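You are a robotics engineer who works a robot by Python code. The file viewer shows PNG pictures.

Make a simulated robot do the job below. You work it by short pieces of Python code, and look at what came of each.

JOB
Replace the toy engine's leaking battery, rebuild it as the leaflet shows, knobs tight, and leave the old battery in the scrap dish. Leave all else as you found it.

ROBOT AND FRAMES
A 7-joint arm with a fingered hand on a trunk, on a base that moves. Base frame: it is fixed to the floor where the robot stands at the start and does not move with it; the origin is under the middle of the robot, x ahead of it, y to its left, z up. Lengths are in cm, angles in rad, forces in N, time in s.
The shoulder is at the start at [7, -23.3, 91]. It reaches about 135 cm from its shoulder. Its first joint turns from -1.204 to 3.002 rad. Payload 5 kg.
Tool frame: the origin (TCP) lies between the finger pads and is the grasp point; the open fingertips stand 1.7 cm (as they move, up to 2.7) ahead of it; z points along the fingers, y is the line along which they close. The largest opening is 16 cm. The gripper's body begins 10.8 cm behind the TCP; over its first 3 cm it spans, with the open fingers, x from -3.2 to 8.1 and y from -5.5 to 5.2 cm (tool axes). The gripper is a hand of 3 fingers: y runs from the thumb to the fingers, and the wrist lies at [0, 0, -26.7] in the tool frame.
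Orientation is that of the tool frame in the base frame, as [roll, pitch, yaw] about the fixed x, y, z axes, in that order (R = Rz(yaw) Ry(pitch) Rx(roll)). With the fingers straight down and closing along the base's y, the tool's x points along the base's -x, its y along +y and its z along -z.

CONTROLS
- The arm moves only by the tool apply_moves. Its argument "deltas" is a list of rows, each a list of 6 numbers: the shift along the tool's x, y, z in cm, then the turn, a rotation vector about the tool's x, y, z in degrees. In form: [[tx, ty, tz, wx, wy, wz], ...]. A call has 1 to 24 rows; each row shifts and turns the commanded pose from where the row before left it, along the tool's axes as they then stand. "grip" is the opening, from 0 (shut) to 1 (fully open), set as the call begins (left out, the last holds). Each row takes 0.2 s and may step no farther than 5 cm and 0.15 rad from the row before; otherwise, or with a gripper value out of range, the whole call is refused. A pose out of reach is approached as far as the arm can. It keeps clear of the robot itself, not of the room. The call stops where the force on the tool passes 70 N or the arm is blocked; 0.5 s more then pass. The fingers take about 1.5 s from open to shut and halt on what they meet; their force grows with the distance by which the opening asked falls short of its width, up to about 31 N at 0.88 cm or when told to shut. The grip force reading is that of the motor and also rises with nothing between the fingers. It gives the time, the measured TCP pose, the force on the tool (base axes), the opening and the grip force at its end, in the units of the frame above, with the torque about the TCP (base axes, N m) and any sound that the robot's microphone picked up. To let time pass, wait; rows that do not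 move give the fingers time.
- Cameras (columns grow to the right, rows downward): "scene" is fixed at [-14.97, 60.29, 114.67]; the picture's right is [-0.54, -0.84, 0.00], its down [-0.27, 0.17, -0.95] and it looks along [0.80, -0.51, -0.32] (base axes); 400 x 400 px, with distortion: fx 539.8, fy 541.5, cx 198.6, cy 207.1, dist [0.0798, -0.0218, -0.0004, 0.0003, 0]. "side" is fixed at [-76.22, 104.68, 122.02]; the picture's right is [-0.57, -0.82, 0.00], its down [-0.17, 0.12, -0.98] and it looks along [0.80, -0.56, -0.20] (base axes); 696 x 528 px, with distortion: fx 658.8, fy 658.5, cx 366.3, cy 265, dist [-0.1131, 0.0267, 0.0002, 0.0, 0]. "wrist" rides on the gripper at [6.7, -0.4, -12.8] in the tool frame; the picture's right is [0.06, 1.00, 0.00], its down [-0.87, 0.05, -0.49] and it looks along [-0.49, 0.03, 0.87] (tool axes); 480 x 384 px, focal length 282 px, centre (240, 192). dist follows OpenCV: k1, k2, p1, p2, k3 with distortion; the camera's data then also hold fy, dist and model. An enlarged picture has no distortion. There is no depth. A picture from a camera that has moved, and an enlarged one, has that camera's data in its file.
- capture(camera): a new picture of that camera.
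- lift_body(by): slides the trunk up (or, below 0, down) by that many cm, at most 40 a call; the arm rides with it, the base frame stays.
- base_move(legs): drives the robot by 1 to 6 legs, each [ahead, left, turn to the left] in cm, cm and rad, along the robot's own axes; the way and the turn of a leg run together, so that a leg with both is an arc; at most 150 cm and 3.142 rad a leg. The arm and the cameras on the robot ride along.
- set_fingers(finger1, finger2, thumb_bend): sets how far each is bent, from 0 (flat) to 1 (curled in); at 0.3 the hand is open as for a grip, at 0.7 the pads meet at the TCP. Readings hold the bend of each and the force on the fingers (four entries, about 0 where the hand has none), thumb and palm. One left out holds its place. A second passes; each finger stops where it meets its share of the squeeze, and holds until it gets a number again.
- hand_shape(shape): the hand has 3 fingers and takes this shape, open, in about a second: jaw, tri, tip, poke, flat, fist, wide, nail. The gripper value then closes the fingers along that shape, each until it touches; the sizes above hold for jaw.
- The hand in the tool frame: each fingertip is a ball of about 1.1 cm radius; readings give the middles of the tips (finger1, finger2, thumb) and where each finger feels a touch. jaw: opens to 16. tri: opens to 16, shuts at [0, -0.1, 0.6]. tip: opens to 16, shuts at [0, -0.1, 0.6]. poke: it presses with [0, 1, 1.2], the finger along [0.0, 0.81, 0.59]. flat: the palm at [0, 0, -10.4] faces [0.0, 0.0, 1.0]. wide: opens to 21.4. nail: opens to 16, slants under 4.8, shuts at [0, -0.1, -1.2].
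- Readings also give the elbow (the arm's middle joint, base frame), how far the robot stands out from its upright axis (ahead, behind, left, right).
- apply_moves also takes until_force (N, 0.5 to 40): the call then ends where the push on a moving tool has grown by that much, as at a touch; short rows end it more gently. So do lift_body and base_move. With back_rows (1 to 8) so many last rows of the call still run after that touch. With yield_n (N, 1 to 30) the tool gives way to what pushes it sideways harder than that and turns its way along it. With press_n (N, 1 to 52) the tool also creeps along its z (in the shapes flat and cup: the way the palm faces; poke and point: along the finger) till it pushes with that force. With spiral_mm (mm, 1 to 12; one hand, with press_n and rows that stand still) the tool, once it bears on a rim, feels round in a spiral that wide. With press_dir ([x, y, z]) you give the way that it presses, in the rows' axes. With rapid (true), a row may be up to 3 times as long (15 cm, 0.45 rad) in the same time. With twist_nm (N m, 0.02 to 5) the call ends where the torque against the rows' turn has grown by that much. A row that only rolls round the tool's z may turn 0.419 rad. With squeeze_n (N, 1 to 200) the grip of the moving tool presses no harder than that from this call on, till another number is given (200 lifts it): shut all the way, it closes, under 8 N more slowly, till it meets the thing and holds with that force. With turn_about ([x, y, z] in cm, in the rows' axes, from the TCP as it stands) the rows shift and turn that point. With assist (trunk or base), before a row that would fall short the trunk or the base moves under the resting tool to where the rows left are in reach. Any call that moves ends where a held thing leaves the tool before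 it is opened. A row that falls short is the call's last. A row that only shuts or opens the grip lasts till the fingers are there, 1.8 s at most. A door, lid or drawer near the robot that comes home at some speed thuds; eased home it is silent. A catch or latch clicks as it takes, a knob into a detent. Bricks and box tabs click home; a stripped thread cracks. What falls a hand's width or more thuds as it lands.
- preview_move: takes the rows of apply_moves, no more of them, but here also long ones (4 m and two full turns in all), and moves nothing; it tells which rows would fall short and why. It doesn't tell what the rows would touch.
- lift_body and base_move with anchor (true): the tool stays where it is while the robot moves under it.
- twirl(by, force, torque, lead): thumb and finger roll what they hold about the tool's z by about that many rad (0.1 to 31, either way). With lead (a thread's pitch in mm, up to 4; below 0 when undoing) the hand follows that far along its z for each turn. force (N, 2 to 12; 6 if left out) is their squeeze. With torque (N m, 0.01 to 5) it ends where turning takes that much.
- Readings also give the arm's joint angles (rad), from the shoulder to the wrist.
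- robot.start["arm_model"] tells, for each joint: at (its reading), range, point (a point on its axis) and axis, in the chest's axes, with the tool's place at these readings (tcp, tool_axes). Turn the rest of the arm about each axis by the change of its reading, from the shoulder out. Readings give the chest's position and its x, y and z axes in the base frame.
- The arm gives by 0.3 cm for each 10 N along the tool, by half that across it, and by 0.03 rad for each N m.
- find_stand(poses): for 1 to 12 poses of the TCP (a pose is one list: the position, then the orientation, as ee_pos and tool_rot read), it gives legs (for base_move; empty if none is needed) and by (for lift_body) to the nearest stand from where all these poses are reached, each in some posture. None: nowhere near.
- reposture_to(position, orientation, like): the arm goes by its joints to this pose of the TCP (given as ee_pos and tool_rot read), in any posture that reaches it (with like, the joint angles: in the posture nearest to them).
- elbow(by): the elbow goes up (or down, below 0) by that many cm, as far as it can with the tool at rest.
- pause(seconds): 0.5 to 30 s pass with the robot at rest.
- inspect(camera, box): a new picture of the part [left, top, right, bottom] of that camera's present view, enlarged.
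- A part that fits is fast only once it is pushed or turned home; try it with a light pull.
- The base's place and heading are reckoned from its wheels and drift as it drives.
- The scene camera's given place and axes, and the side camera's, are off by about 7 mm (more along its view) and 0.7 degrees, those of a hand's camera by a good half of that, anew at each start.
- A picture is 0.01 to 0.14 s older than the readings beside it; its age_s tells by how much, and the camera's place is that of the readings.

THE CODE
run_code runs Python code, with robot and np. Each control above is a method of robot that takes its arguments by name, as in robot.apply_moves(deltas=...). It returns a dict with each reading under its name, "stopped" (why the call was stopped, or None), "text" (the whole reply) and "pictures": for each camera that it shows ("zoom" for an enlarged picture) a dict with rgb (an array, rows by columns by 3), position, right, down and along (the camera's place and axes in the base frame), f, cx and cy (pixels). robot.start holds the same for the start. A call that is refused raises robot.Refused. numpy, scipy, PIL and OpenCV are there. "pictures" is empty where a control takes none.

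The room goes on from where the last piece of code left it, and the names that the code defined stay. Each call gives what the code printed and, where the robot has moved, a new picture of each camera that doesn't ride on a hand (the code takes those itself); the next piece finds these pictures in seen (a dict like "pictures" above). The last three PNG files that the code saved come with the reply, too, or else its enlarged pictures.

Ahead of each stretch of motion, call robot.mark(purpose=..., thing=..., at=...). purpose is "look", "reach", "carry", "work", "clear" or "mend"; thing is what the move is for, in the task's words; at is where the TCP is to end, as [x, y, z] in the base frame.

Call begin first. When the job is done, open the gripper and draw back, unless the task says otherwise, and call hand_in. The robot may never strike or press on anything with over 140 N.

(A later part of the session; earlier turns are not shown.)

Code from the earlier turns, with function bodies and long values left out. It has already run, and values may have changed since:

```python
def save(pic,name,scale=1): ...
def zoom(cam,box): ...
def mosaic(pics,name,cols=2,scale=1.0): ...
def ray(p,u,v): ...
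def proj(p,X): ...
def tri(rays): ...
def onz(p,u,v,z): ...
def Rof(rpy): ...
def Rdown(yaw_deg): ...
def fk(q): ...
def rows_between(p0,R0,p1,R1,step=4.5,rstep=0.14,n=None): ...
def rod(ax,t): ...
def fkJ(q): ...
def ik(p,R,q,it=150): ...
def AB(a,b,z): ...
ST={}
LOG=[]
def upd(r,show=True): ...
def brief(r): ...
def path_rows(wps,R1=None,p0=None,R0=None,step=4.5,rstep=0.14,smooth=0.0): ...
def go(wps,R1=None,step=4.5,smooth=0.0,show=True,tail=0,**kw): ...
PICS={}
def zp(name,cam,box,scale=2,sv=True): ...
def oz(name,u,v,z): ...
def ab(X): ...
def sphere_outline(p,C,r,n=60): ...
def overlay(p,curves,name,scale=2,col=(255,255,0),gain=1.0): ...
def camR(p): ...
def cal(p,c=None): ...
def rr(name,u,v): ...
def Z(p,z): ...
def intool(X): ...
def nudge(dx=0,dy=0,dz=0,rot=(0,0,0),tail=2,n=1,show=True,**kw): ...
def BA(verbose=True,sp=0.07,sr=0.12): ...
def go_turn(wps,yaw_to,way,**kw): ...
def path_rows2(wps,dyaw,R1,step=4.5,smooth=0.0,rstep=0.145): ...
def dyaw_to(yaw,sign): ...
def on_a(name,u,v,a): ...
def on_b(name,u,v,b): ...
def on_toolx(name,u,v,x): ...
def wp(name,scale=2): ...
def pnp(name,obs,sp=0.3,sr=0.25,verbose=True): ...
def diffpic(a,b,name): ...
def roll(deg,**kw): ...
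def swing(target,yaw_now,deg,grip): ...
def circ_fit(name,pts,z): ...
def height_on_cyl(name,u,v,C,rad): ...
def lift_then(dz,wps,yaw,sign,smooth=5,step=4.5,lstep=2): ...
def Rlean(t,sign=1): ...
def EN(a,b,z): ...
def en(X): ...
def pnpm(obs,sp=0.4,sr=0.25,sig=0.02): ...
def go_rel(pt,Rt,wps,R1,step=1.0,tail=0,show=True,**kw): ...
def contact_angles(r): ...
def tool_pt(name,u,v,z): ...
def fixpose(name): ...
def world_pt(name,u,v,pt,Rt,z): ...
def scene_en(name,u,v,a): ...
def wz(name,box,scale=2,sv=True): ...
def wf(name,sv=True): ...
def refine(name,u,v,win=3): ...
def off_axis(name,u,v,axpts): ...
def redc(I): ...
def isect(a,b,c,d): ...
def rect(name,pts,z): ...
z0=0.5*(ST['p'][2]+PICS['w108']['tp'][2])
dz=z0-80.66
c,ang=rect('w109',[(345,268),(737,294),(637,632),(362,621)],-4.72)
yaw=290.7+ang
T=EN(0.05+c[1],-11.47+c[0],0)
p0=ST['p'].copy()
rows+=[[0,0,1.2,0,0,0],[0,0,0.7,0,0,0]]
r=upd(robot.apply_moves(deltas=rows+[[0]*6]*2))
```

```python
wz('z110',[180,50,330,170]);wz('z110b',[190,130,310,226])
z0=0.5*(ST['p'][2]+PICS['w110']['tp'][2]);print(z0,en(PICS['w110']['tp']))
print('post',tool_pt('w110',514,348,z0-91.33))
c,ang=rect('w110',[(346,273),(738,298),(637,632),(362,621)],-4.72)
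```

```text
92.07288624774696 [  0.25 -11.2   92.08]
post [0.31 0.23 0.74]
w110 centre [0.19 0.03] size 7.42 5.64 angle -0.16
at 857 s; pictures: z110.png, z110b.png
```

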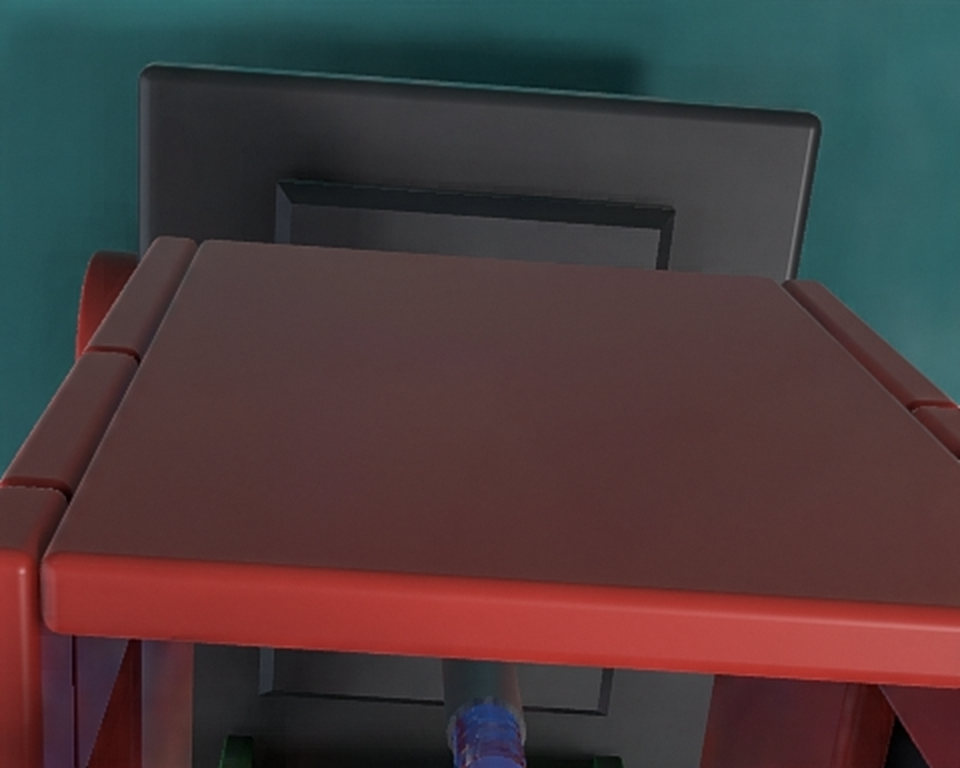

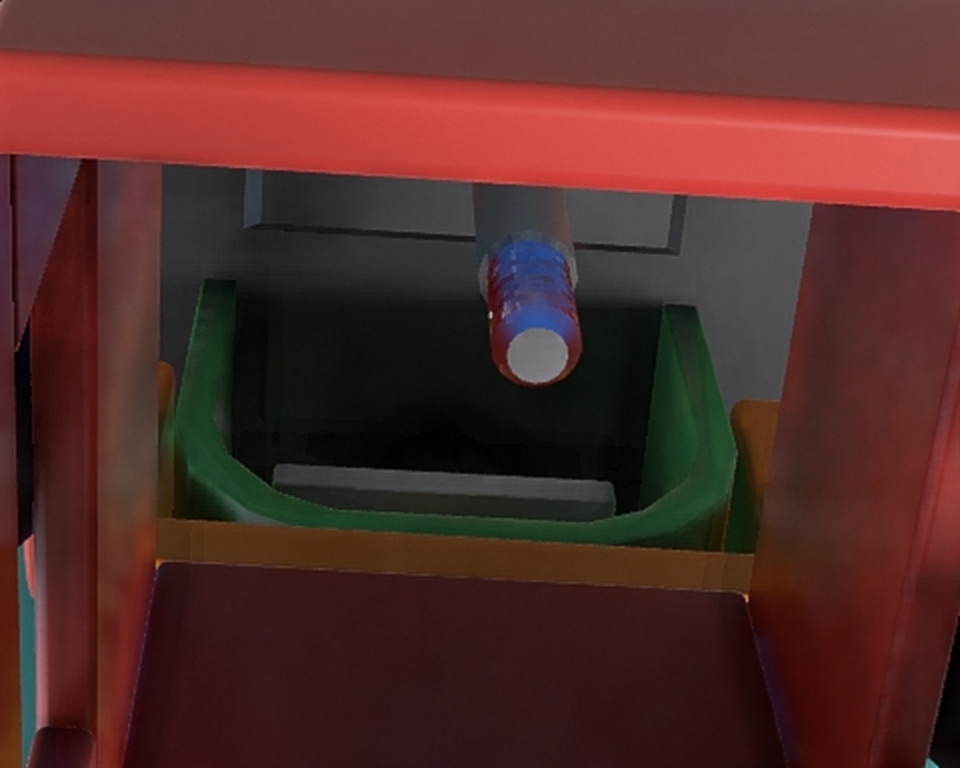

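```python
zp_=z0-81.55   # top of the plinth
for zz in(81.35,81.55):
    P=[tool_pt('z110',291,205,z0-zz),tool_pt('z110',660,227,z0-zz),tool_pt('z110b',669,246,z0-zz),tool_pt('z110b',262,222,z0-zz)];print(zz,np.round(P,2)[:,:2].tolist(),np.round(np.mean(P,0),2))
D=[tool_pt('z110',139,66,z0-80.75),tool_pt('z110',823,114,z0-80.75)];print('deck',np.round(D,2),np.degrees(np.arctan2(D[0][0]-D[1][0],D[1][1]-D[0][1])))
F=[tool_pt('z110',157,236,3.8),tool_pt('z110',806,281,3.8)];print('foot rear outer',np.round(F,2),np.degrees(np.arctan2(F[0][0]-F[1][0],F[1][1]-F[0][1])))
G=[tool_pt('z110b',160,561,3.8),tool_pt('z110b',746,594,3.8)];print('foot front inner',np.round(G,2),np.degrees(np.arctan2(G[0][0]-G[1][0],G[1][1]-G[0][1])))
print('post',tool_pt('z110b',538,355,z0-91.33))
print('tank rear lower edge',tool_pt('z110b',160,519,z0-86.55),tool_pt('z110b',750,554,z0-86.55))
print('boiler rear foot',tool_pt('z110b',203,280,z0-80.75),tool_pt('z110b',696,307,z0-80.75))
```

```text
81.35 [[3.33, -1.98], [3.37, 2.52], [-2.97, 2.56], [-2.98, -1.97]] [ 0.19  0.28 10.72]
81.55 [[3.35, -1.97], [3.39, 2.49], [-2.89, 2.52], [-2.9, -1.96]] [ 0.24  0.27 10.52]
deck [[ 4.7  -3.89 11.32]
 [ 4.7   4.41 11.32]] -0.05222708739592454
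foot rear outer [[ 3.95 -2.84  3.8 ]
 [ 3.94  2.79  3.8 ]] 0.057249395797193244
foot front inner [[-3.27 -2.44  3.8 ]
 [-3.27  2.53  3.8 ]] 0.027021593734270637
post [0.28 0.26 0.74]
tank rear lower edge [-3.85 -2.6   5.52] [-3.87  2.88  5.52]
boiler rear foot [-3.98 -2.64 11.32] [-3.95  3.05 11.32]
at 857 s; pictures: none, as the robot has not moved
```

```python
rows=[[0.08,0.17,0.3,0,0,0]]+[[0,0,0.5,0,0,0]]*12+[[0]*6]
r=upd(robot.apply_moves(deltas=rows,until_force=3.0));print(en(ST['p']))
wf('w111');zp('d111','side',[290,285,350,345])
z0=0.5*(ST['p'][2]+PICS['w111']['tp'][2]);print(z0)
```

```text
t 860.3 p [45.38, 31.06, 85.61] rot [-3.14, -0.006, -1.208] F [-0.4, -0.5, -0.9] T [-0.02, -0.01, 0.02] gap 5.26 gf 13.8 ff [7.3, 6.8, 0.1, 0.0, 13.9, 0.0] stop None ['touch: [[1.46, 2.93, 0.59], [-1.54, 2.86, 0.57], [0.0, -2.96, 0.46]]', "joints allow a turn about the tool's z of: [2.443, -3.491]"]
[ -0.13 -11.33  85.61]
85.68683099246049
at 860 s; pictures: scene, side, w111.png, d111.png
```

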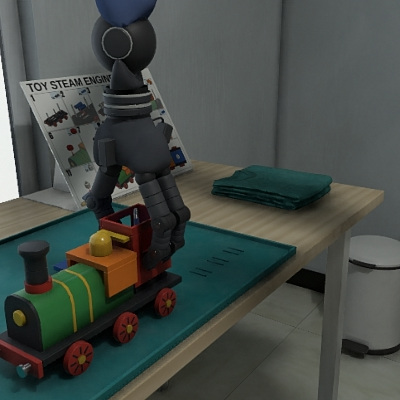

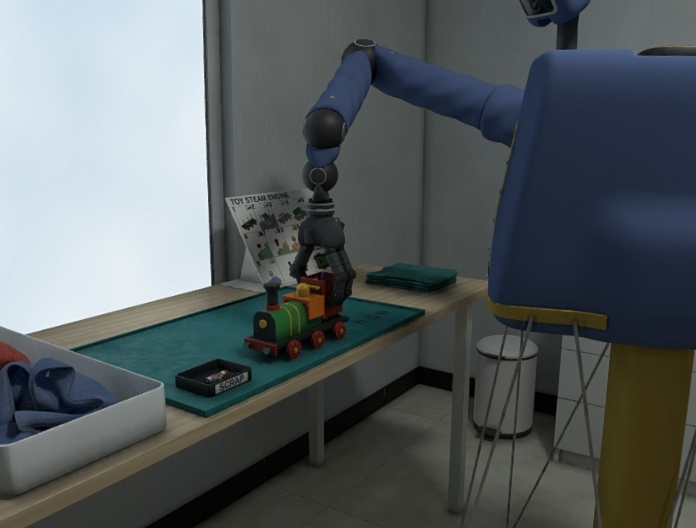

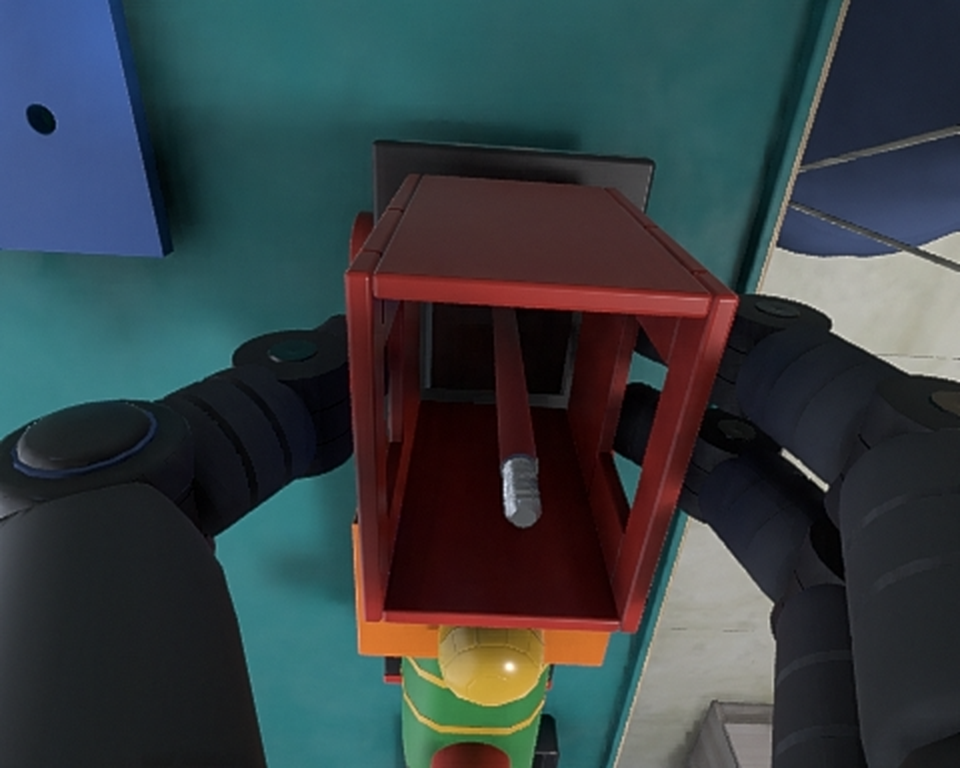

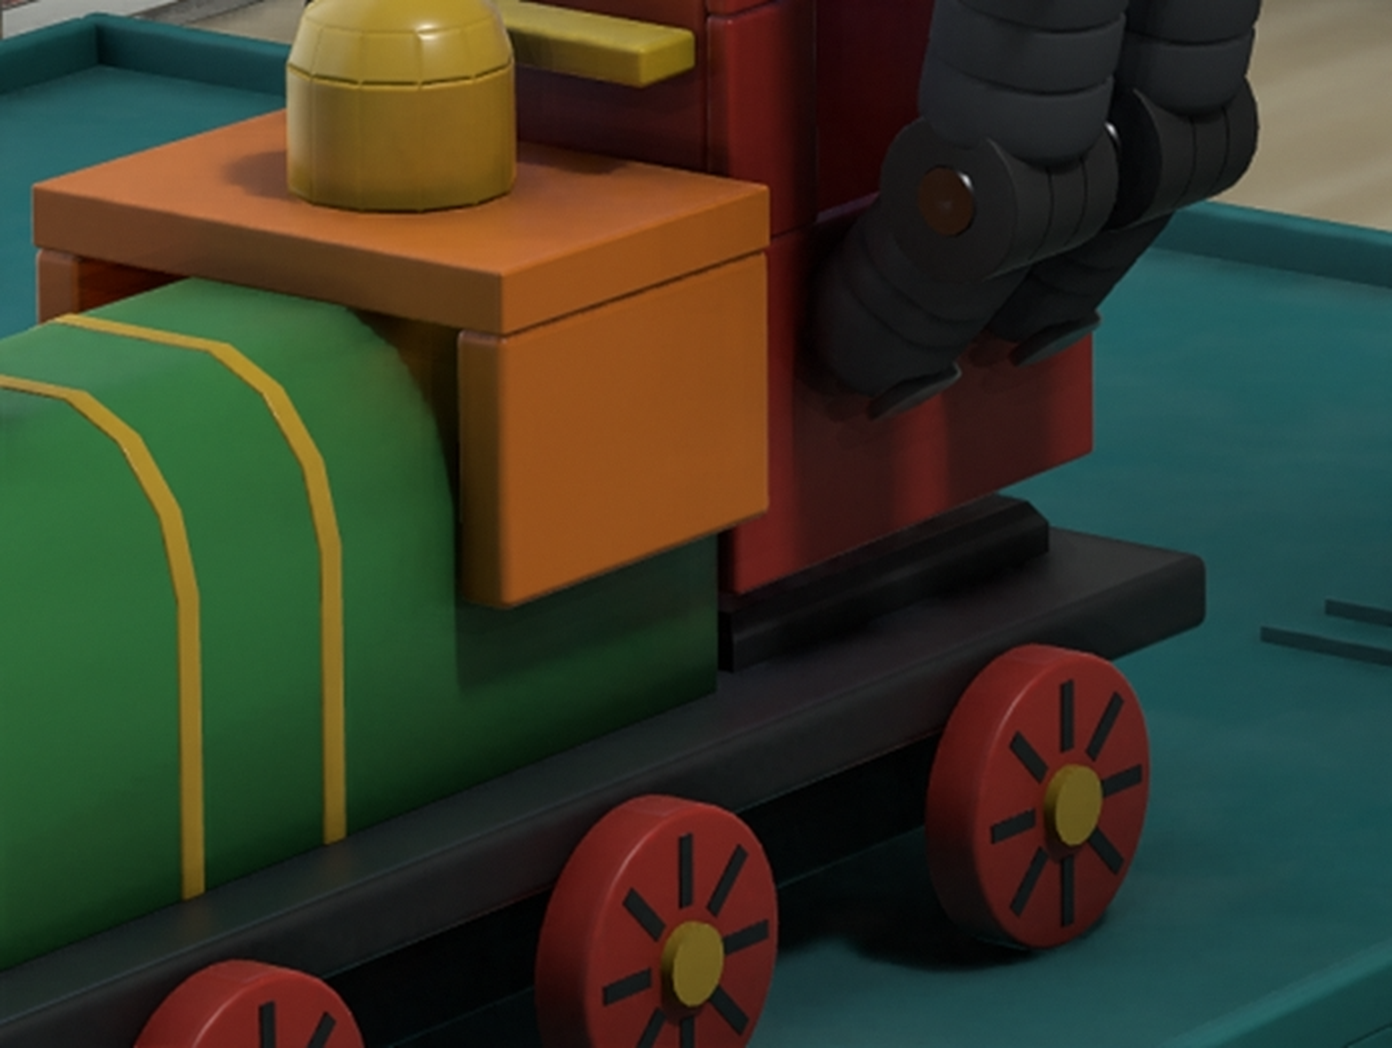

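```python
D=[tool_pt('w111',373.5,141,z0-80.75),tool_pt('w111',655,160,z0-80.75)];print('deck',np.round(D,2),np.mean(D,0))
pp=tool_pt('w111',523,514,z0-91.33);print('post',pp)
dx=np.clip(np.mean(D,0)[0]-4.7+0.1,-0.15,0.15);dy=np.clip(np.mean([np.mean(D,0)[1],pp[1]]),-0.15,0.15);print(dx,dy)
rows=[[dx*0.7,dy*0.7,0.2,0,0,0]]+[[0,0,0.2,0,0,0]]*6
r=upd(robot.apply_moves(deltas=rows,until_force=4.0));print(en(ST['p']))
wf('w112');zp('d112','side',[290,285,350,345])
```

```text
deck [[ 4.6  -3.99  4.94]
 [ 4.62  4.16  4.94]] [4.61 0.08 4.94]
post [ 0.37  0.04 -5.64]
0.012494781773870228 0.06050228274053093
t 862.4 p [45.47, 31.14, 84.45] rot [-3.141, -0.007, -1.213] F [-0.9, 0.4, -0.1] T [0.02, 0.05, -0.01] gap 5.29 gf 14.1 ff [7.2, 6.8, 0.0, 0.1, 14.3, 0.2] stop stopped in row 7: the force on the tool changed by as much as was asked; the commanded pose now lies on the row's line, as far along as the tool got ['touch: [[1.55, 2.91, 0.58], [-1.48, 2.92, 0.64], [-0.01, -2.86, 0.51]]', "joints allow a turn about the tool's z of: [2.443, -3.491]", "stopped in row 7: the force on the tool changed by as much as was asked; the commanded pose now lies on the row's line, as far along as the tool got"]
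[ -0.02 -11.29  84.45]
at 862 s; pictures: scene, side, w112.png, d112.png
```

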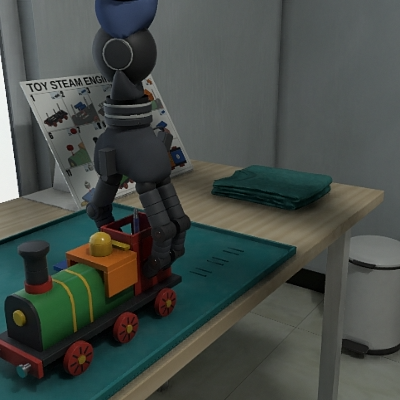

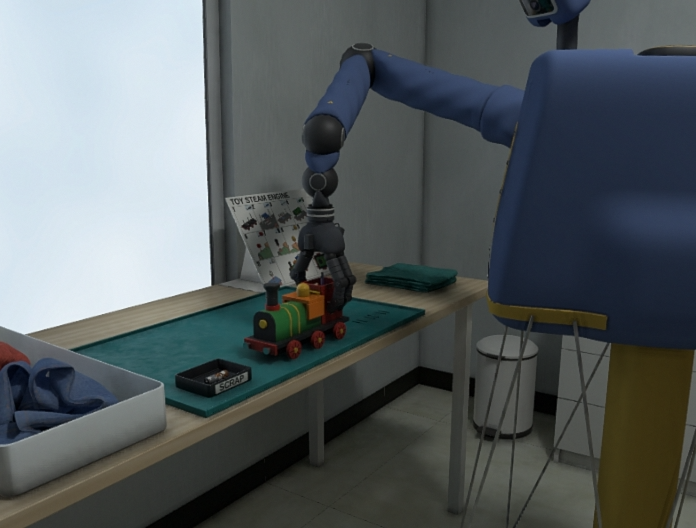

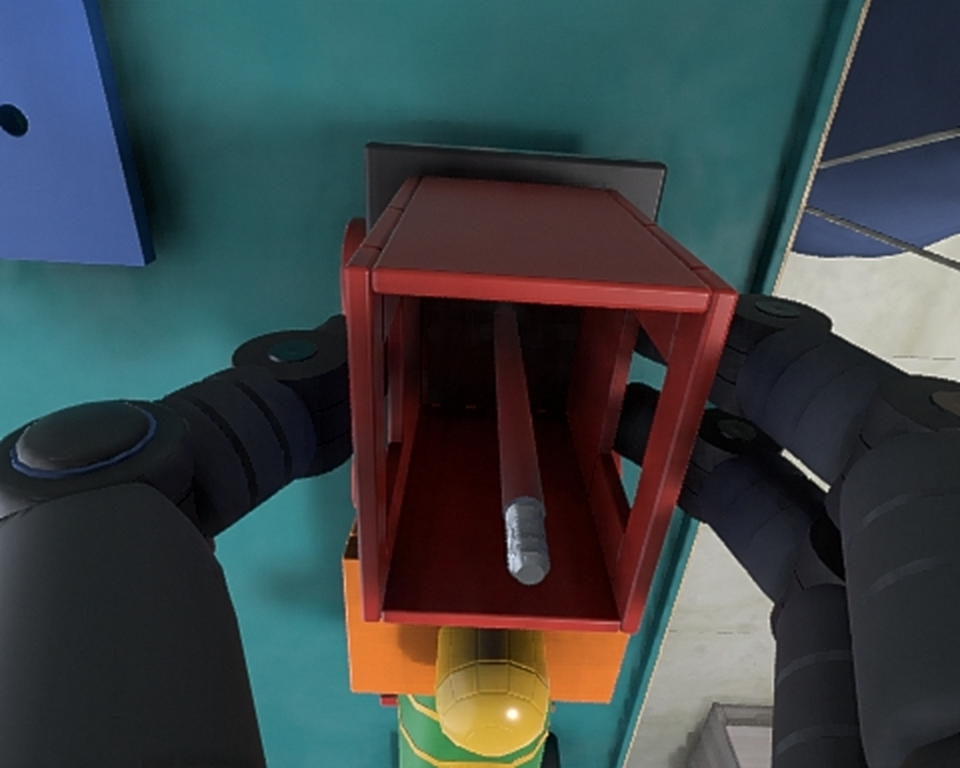

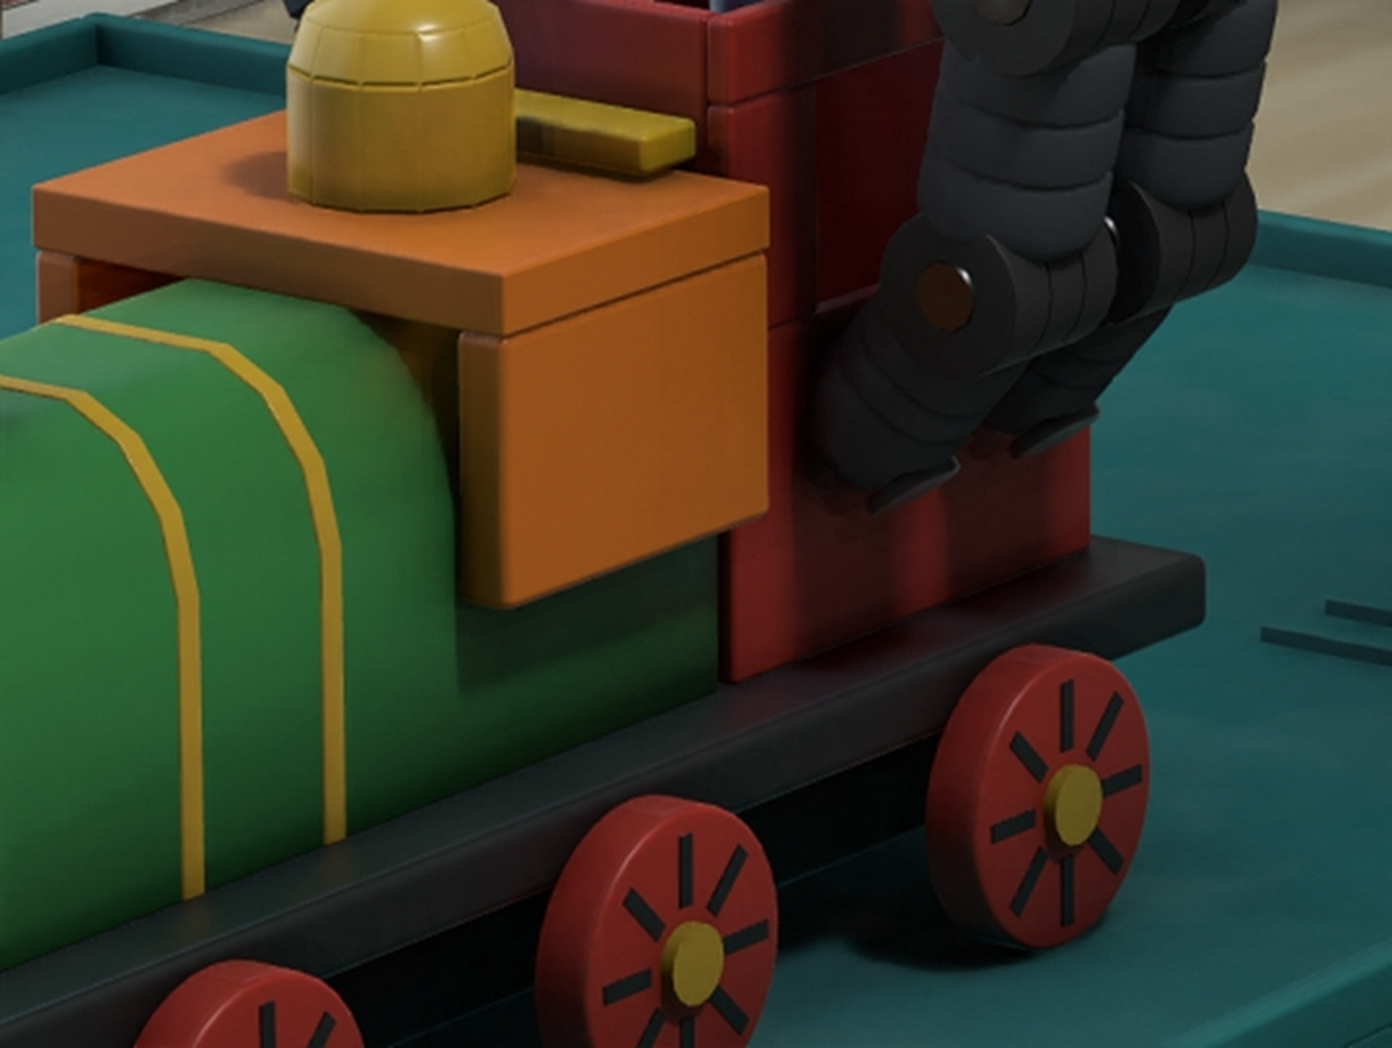

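```python
X,e=tri([rr('w110',146.5,105),rr('w111',41,119),rr('w112',12.5,120),rr('z106',418.5,737),rr('s67',459,374),rr('d67',487,792),rr('s71',404.5,190)]);print(ab(X),e)
X2,e=tri([rr('w110',146.5,105),rr('w111',41,119),rr('w112',12.5,120),rr('z106',418.5,737),rr('w108',776,291)]);print(ab(X2),e)
save(PICS['roof_p'],'a.png',2);save(PICS['roof_gz'],'b.png',2);save(PICS['s13'],'c.png',2)
for i,t in enumerate(LOG[14:30]):
    L=t.split('\n');print(i+14,' | '.join(x for x in L if x.startswith(('ee_pos','fingertips','touch','shape'))))
```

```text
[68.9   7.58 78.19] [0.07474833986433017, 0.14218961192770121, 0.10871175332088505, 0.09554075980653579, 0.005992856312603966, 0.013315085095349389, 0.00858812193473438]
[68.91  7.57 78.18] [0.06972375792270341, 0.14181714686404753, 0.11236771221387153, 0.09683970702036161, 0.027778618790331163]
14 ee_pos: [64.15, 22.25, 78.58] | shape: tip | fingertips: [[1.45, 1.4, 0.59], [-1.48, 1.3, 0.62], [0.02, -2.13, 0.42]] | touch: [[0.96, 0.83, 0.56], [-0.81, 0.94, 0.49], [-0.11, -1.16, 0.42]]
15 ee_pos: [64.15, 22.25, 78.57] | shape: tip | fingertips: [[1.46, 2.83, 0.58], [-1.49, 3.03, 0.6], [-0.02, -3.13, 0.53]]
16 ee_pos: [61.31, 24.16, 93.98] | shape: tip | fingertips: [[1.46, 2.83, 0.58], [-1.49, 3.03, 0.6], [-0.02, -3.13, 0.53]]
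17 ee_pos: [61.29, 24.21, 93.97] | shape: jaw | fingertips: [[1.46, 8.8, 0.75], [-1.47, 8.81, 0.73], [0.07, -8.91, 0.59]]
18 ee_pos: [45.62, 30.89, 95.99] | shape: jaw | fingertips: [[1.49, 5.04, 0.58], [-1.43, 5.13, 0.61], [0.07, -5.41, 0.51]]
19 ee_pos: [45.37, 30.94, 90.1] | shape: jaw | fingertips: [[1.5, 4.8, 0.72], [-1.45, 4.82, 0.74], [0.01, -4.87, 0.57]]
20 ee_pos: [45.38, 30.95, 90.12] | shape: jaw | fingertips: [[1.46, 3.89, 0.63], [-1.46, 3.75, 0.55], [-0.03, -3.91, 0.5]] | touch: [[1.57, 2.98, 0.56], [-1.45, 2.97, 0.6], [-0.02, -3.01, 0.42]]
21 ee_pos: [45.32, 30.8, 94.96] | shape: jaw | fingertips: [[1.46, 3.89, 0.63], [-1.46, 3.75, 0.55], [-0.03, -3.91, 0.5]] | touch: [[1.48, 2.95, 0.66], [-1.56, 3.07, 0.67], [0.01, -2.96, 0.51]]
22 ee_pos: [60.82, 32.19, 80.2] | shape: jaw | fingertips: [[1.46, 3.89, 0.63], [-1.46, 3.75, 0.55], [-0.03, -3.91, 0.5]] | touch: [[1.56, 2.99, 0.58], [-1.45, 3.0, 0.64], [-0.03, -2.98, 0.47]]
23 ee_pos: [61.05, 32.24, 78.51] | shape: jaw | fingertips: [[1.46, 3.89, 0.63], [-1.46, 3.75, 0.55], [-0.03, -3.91, 0.5]] | touch: [[1.54, 3.0, 0.55], [-1.47, 3.0, 0.56], [0.0, -3.04, 0.49]]
24 ee_pos: [61.08, 32.28, 78.49] | shape: jaw | fingertips: [[1.46, 4.67, 0.56], [-1.5, 4.82, 0.61], [-0.04, -4.94, 0.59]]
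25 ee_pos: [45.39, 30.98, 94.83] | shape: jaw | fingertips: [[1.52, 5.02, 0.56], [-1.45, 5.03, 0.63], [-0.04, -5.23, 0.51]]
26 ee_pos: [45.69, 30.85, 84.67] | shape: jaw | fingertips: [[1.55, 4.81, 0.66], [-1.5, 4.86, 0.63], [0.02, -5.02, 0.54]]
27 ee_pos: [45.69, 30.87, 84.66] | shape: jaw | fingertips: [[1.46, 3.84, 0.63], [-1.48, 3.84, 0.64], [0.03, -3.65, 0.52]] | touch: [[1.56, 3.05, 0.6], [-1.57, 3.02, 0.6], [0.0, -2.87, 0.48]]
28 ee_pos: [45.51, 30.8, 97.34] | shape: jaw | fingertips: [[1.46, 3.84, 0.63], [-1.48, 3.84, 0.64], [0.03, -3.65, 0.52]] | touch: [[1.46, 3.03, 0.56], [-1.41, 2.98, 0.57], [0.0, -2.81, 0.49]]
29 ee_pos: [72.43, 36.4, 82.45] | shape: jaw | fingertips: [[1.46, 3.84, 0.63], [-1.48, 3.84, 0.64], [0.03, -3.65, 0.52]] | touch: [[1.54, 2.98, 0.73], [-1.55, 2.99, 0.61], [-0.03, -2.8, 0.54]]
at 862 s; pictures: a.png, b.png, c.png
```

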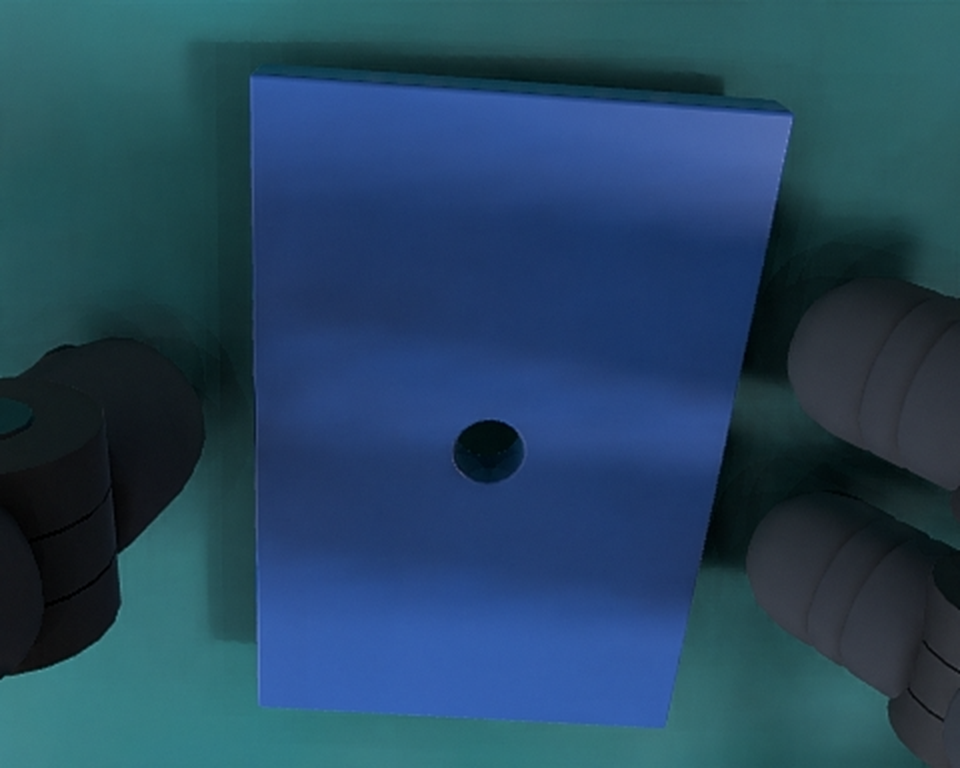

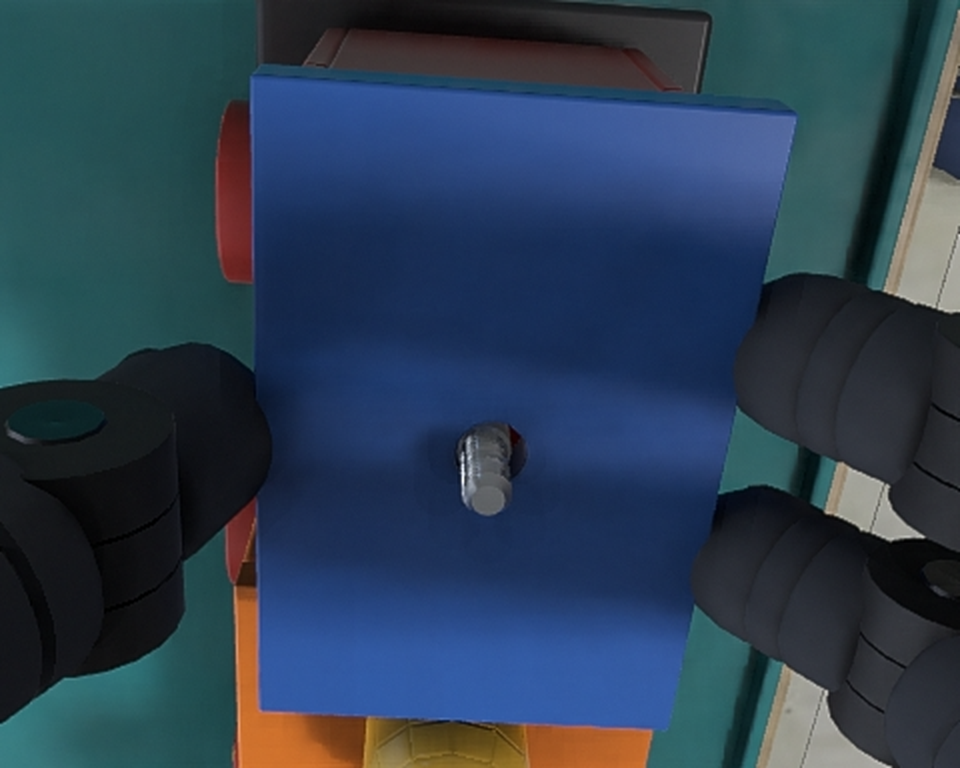

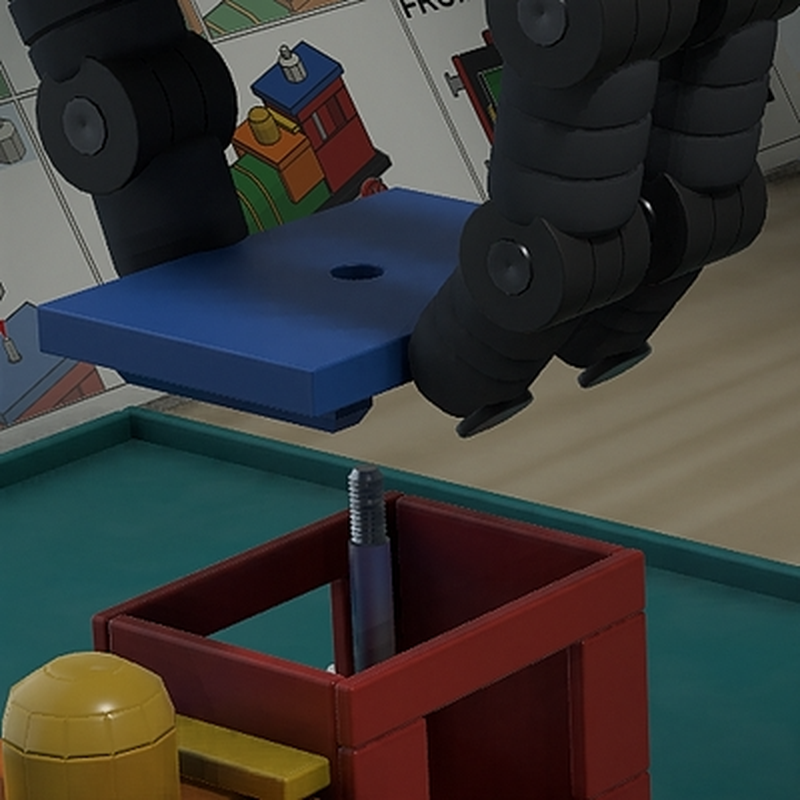

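```python
robot.mark(purpose='clear',thing='cab',at=list(map(float,Z(ST['p'],94))))
r=upd(robot.apply_moves(deltas=[[0]*6,[0,0,-0.6,0,0,0],[0,0,-1.6,0,0,0],[0,0,-2.5,0,0,0]],grip=0.5),False)
pk=Z(X,78.5)
robot.mark(purpose='reach',thing='roof',at=list(map(float,pk)))
rows=path_rows([Z(ST['p'],95.2),Z(pk,95),Z(pk,82.0)],Rdown(291.5),smooth=2.5,step=3.5)+[[0]*6]*2
r=upd(robot.apply_moves(deltas=rows));print(ab(ST['p']))
wz('z113',[130,40,370,232]);zp('s113','scene',[70,180,180,290])
```

```text
t 867.4 p [61.47, 32.36, 81.71] rot [-3.141, 0.004, -1.2] F [0.1, 0.5, 0.2] T [-0.02, 0.0, 0.0] gap 7.92 gf 0.0 ff [0.0, 0.0, 0.0, 0.0, 0.1, 0.0] stop None ['mean force: [0.12, 0.51, -0.53]', "joints allow a turn about the tool's z of: [2.967, -3.142]"]
[69.07  7.46 81.71]
at 867 s; pictures: scene, side, z113.png, s113.png
```

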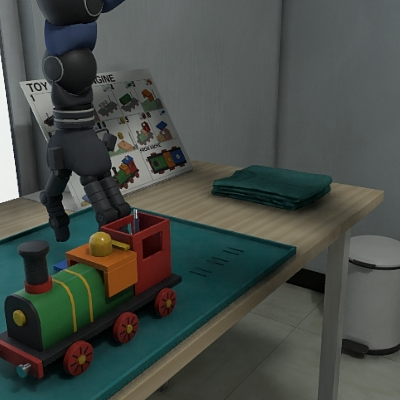

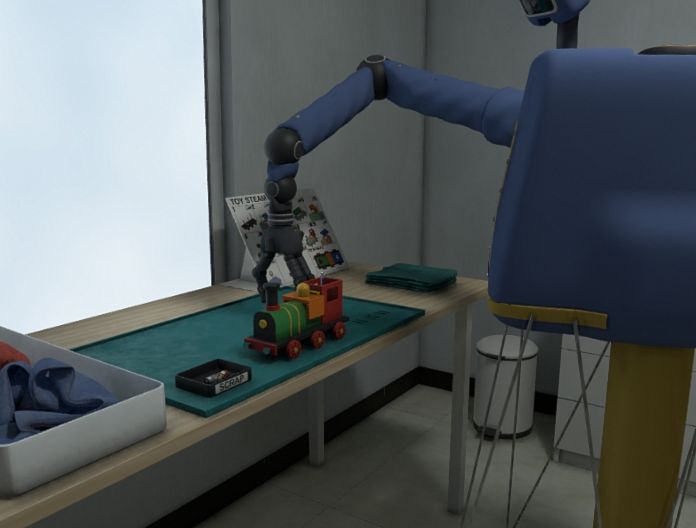

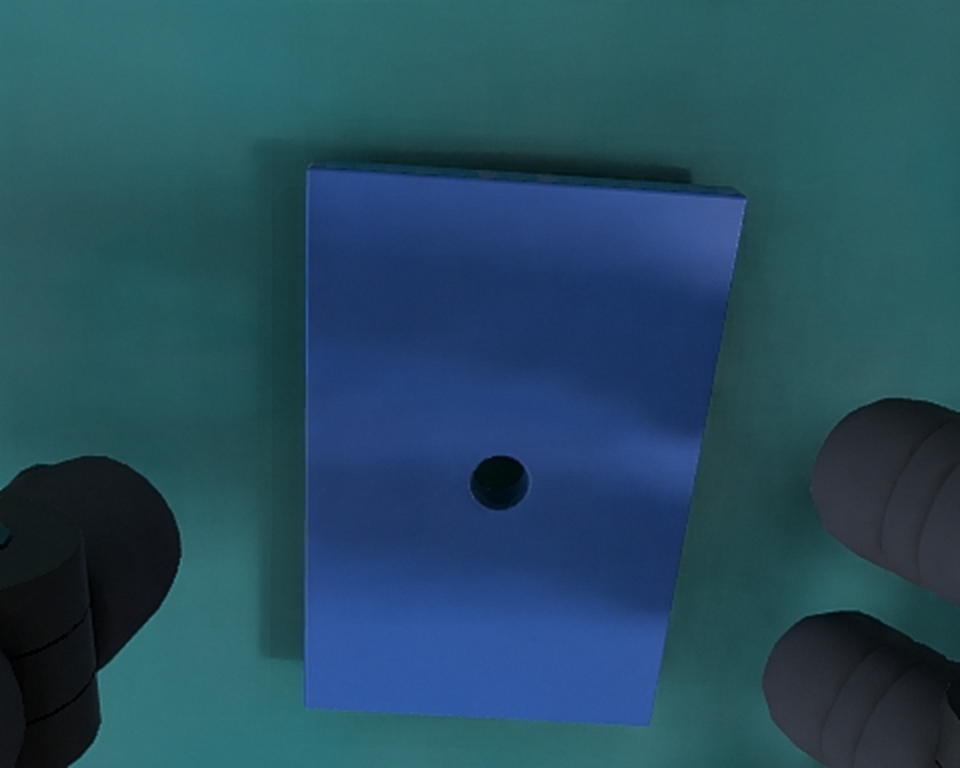

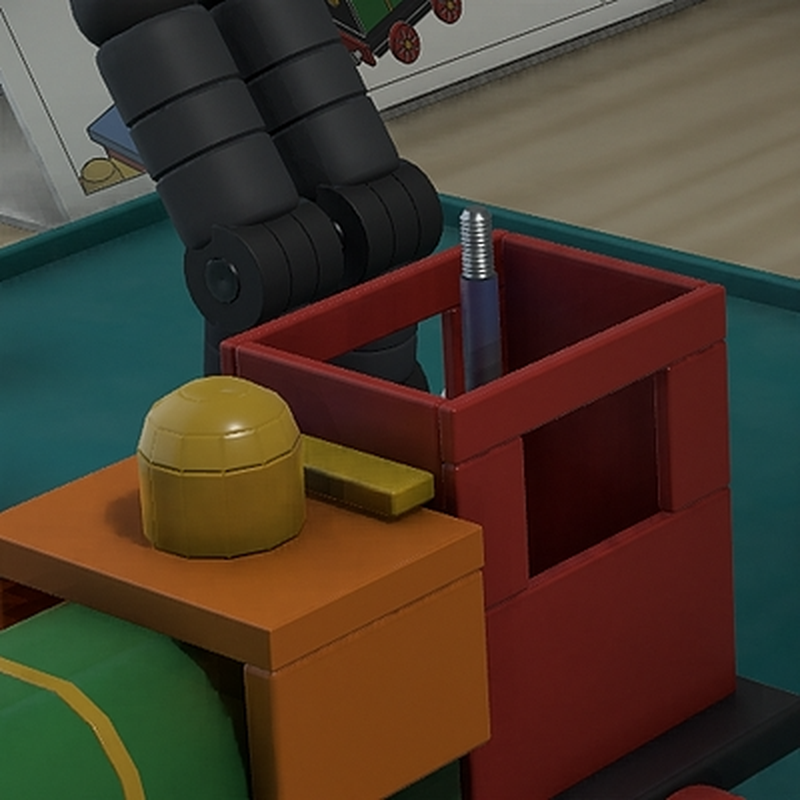

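```python
z0=0.5*(ST['p'][2]+PICS['z113']['tp'][2]);print(z0)
c,ang=rect('z113',[(307,169),(746,198),(650,725),(305,708)],z0-78.2)
h=tool_pt('z113',499.5,482,z0-78.2);print(h)
c0,a0=rect('roof_gz',[(251,76),(796,114),(669,728),(261,710)],0.12)
dz=z0-78.55
rows=[[c[0],c[1],dz-1.6,0,0,ang],[0,0,0.7,0,0,0],[0,0,0.5,0,0,0],[0,0,0.4,0,0,0],[0]*6]
r=upd(robot.apply_moves(deltas=rows,grip=0.45,until_force=2.0),False)
r=upd(robot.apply_moves(deltas=[[0]*6]*2,grip=0.0,squeeze_n=12));print(ab(ST['p']),r['fingertips'],contact_angles(r))
wz('z114',[130,70,370,262])
```

```text
81.70366877530084
z113 centre [-0.09  0.29] size 8.66 5.93 angle -0.02
[-0.08  0.29  3.5 ]
roof_gz centre [0.06 0.01] size 8.66 5.91 angle -0.12
t 870.5 p [61.08, 32.31, 78.95] rot [-3.141, 0.004, -1.2] F [-0.1, 0.1, 1.4] T [0.0, -0.01, -0.02] gap 5.54 gf 12.3 ff [4.9, 5.1, 0.1, 0.0, 9.6, 0.0] stop None ['mean force: [-0.07, -0.05, 0.23]', 'touch: [[1.56, 3.01, 0.67], [-1.5, 3.03, 0.67], [-0.01, -3.0, 0.83]]', "joints allow a turn about the tool's z of: [2.967, -3.142]"]
[68.68  7.56 78.95] [[1.55, 3.8, 0.61], [-1.49, 3.81, 0.58], [-0.04, -3.91, 0.39]] [4.3, 6.6, 25.8]
at 871 s; pictures: scene, side, z114.png
```

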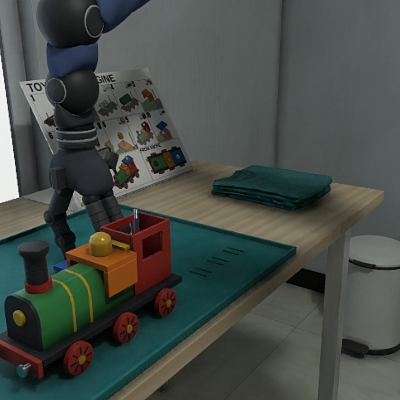

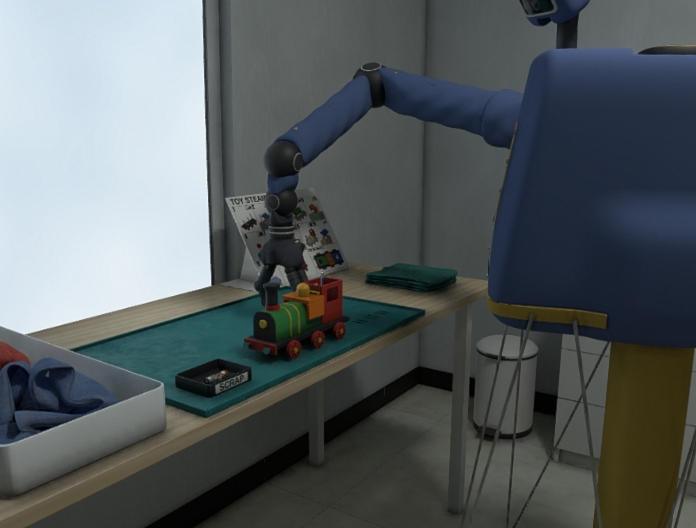

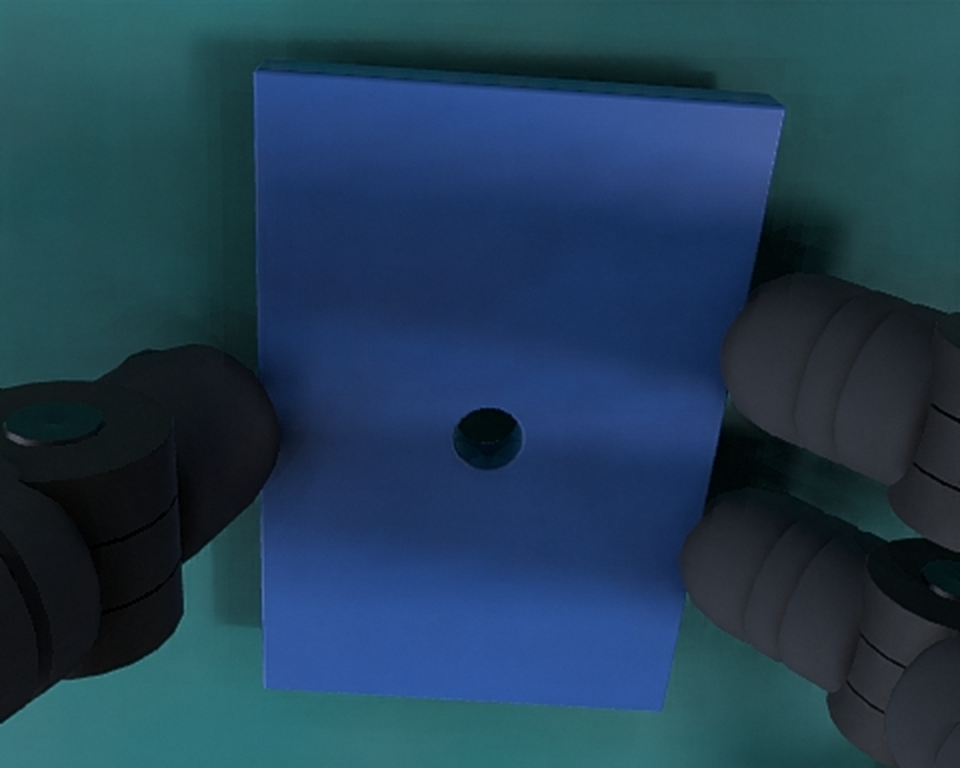

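```python
robot.mark(purpose='mend',thing='roof',at=list(map(float,Z(ST['p'],78.55))))
r=upd(robot.apply_moves(deltas=[[0]*6,[0,0,0.2,0,0,0],[0,0,0.18,0,0,0],[0]*6],grip=0.42),False)
r=upd(robot.apply_moves(deltas=[[0]*6]*2,grip=0.0,squeeze_n=12));print(ab(ST['p']),r['fingertips'],contact_angles(r))
wz('z115',[130,70,370,262])
```

```text
t 873.3 p [61.09, 32.39, 78.44] rot [3.141, 0.004, -1.2] F [-0.4, 0.0, 2.0] T [-0.04, 0.07, 0.02] gap 5.56 gf 11.5 ff [6.5, 6.8, 0.0, 0.0, 11.1, 0.0] stop None ['mean force: [-0.23, 0.05, 1.71]', 'touch: [[1.55, 3.17, 0.84], [-1.49, 3.17, 0.77], [0.03, -2.84, 0.57]]', "joints allow a turn about the tool's z of: [2.967, -3.142]"]
[68.72  7.63 78.44] [[1.53, 3.89, 0.6], [-1.58, 3.89, 0.62], [0.05, -3.84, 0.49]] [18.4, 11.8, 4.6]
at 873 s; pictures: scene, side, z115.png
```

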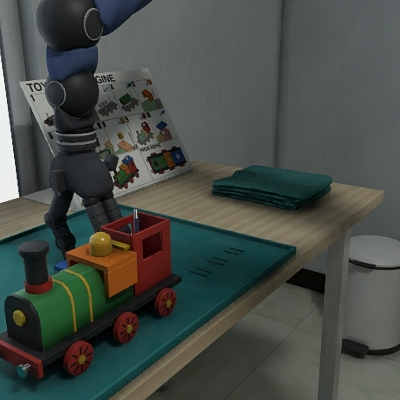

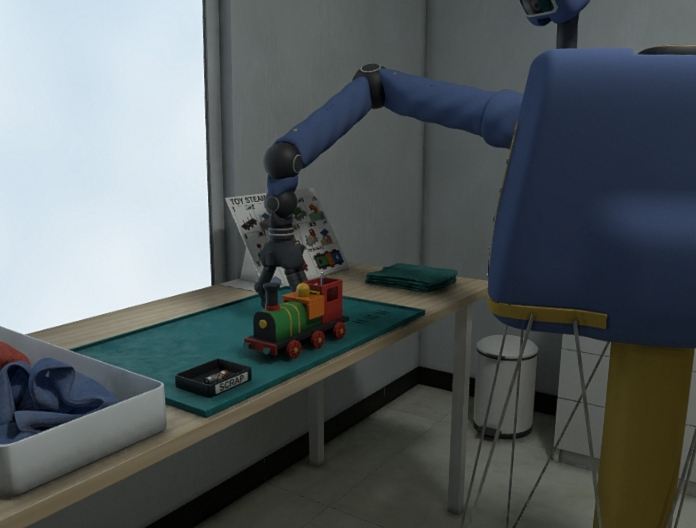

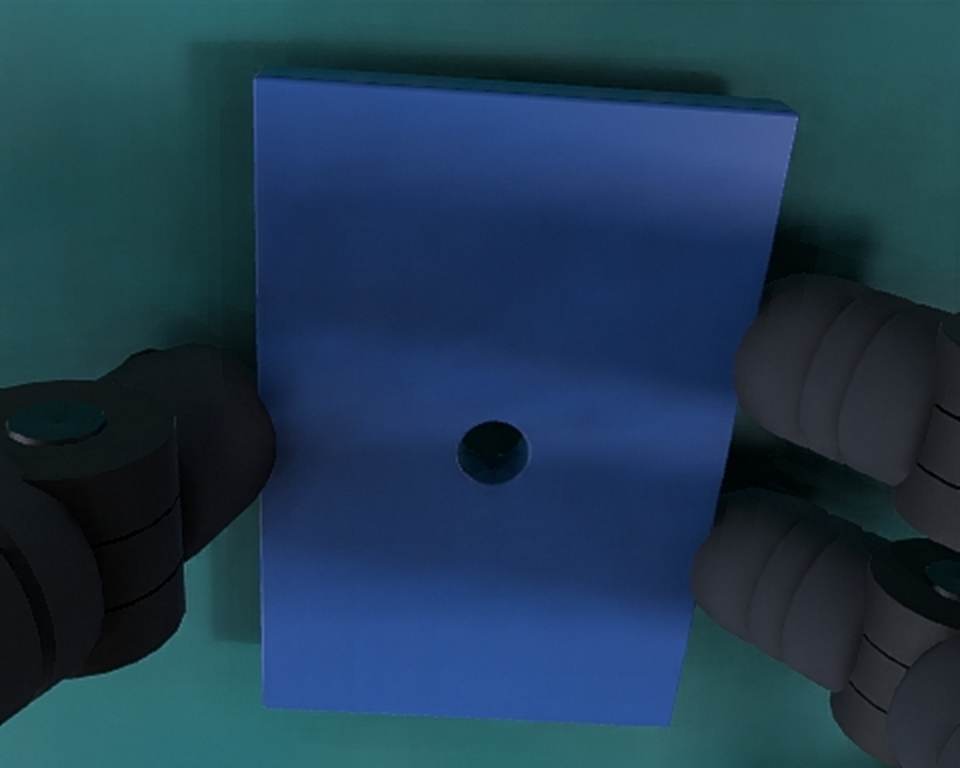

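```python
robot.mark(purpose='carry',thing='roof',at=list(map(float,EN(0.05,-11.45,90.15))))
r=upd(robot.apply_moves(deltas=[[0,0,-0.5,0,0,0],[0,0,-1.0,0,0,0]]));ca=contact_angles(r);print(ca)
assert max(ca)<14
c,ang=rect('z115',[(254,79),(798,116),(671,726),(264,707)],0.2)
h=tool_pt('z115',493.5,452.5,0.2);print(h)
T=EN(0.03+h[1],-11.5+h[0],0)
rows=path_rows([Z(ST['p'],95.0),Z(T,95.0),Z(T,93.0)],Rdown(290.7+ang),step=2.5,smooth=2.0)
r=upd(robot.apply_moves(deltas=rows+[[0]*6]*2));print(en(ST['p']),en(T),contact_angles(r))
wf('w116');zp('d116','side',[300,255,345,300]);zp('s116','scene',[100,175,170,245])
```

```text
t 874.1 p [61.22, 32.29, 79.96] rot [-3.139, 0.006, -1.2] F [0.2, -0.2, -0.1] T [0.0, -0.02, 0.0] gap 5.56 gf 12.0 ff [5.6, 5.6, 0.0, 0.0, 11.4, 0.0] stop None ['touch: [[1.51, 3.1, 0.64], [-1.48, 2.98, 0.54], [0.01, -2.87, 0.47]]', "joints allow a turn about the tool's z of: [2.967, -3.142]"]
[2.9, -5.0, -1.2]
z115 centre [0.04 0.06] size 8.66 5.91 angle -0.15
[0.04 0.05 0.2 ]
t 877.3 p [45.46, 31.18, 93.14] rot [-3.137, -0.008, -1.21] F [0.8, -0.4, -0.4] T [0.0, -0.01, 0.01] gap 5.55 gf 11.9 ff [5.6, 5.6, 0.0, 0.1, 11.3, 0.0] stop None ['mean force: [-0.32, -0.39, -0.72]', 'touch: [[1.5, 3.11, 0.61], [-1.5, 3.0, 0.57], [0.03, -2.9, 0.45]]', "joints allow a turn about the tool's z of: [2.443, -3.491]"]
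[ -0.01 -11.24  93.14] [  0.08 -11.46   0.  ] [0.7, -3.2, -2.4]
at 877 s; pictures: scene, side, w116.png, d116.png, s116.png
```

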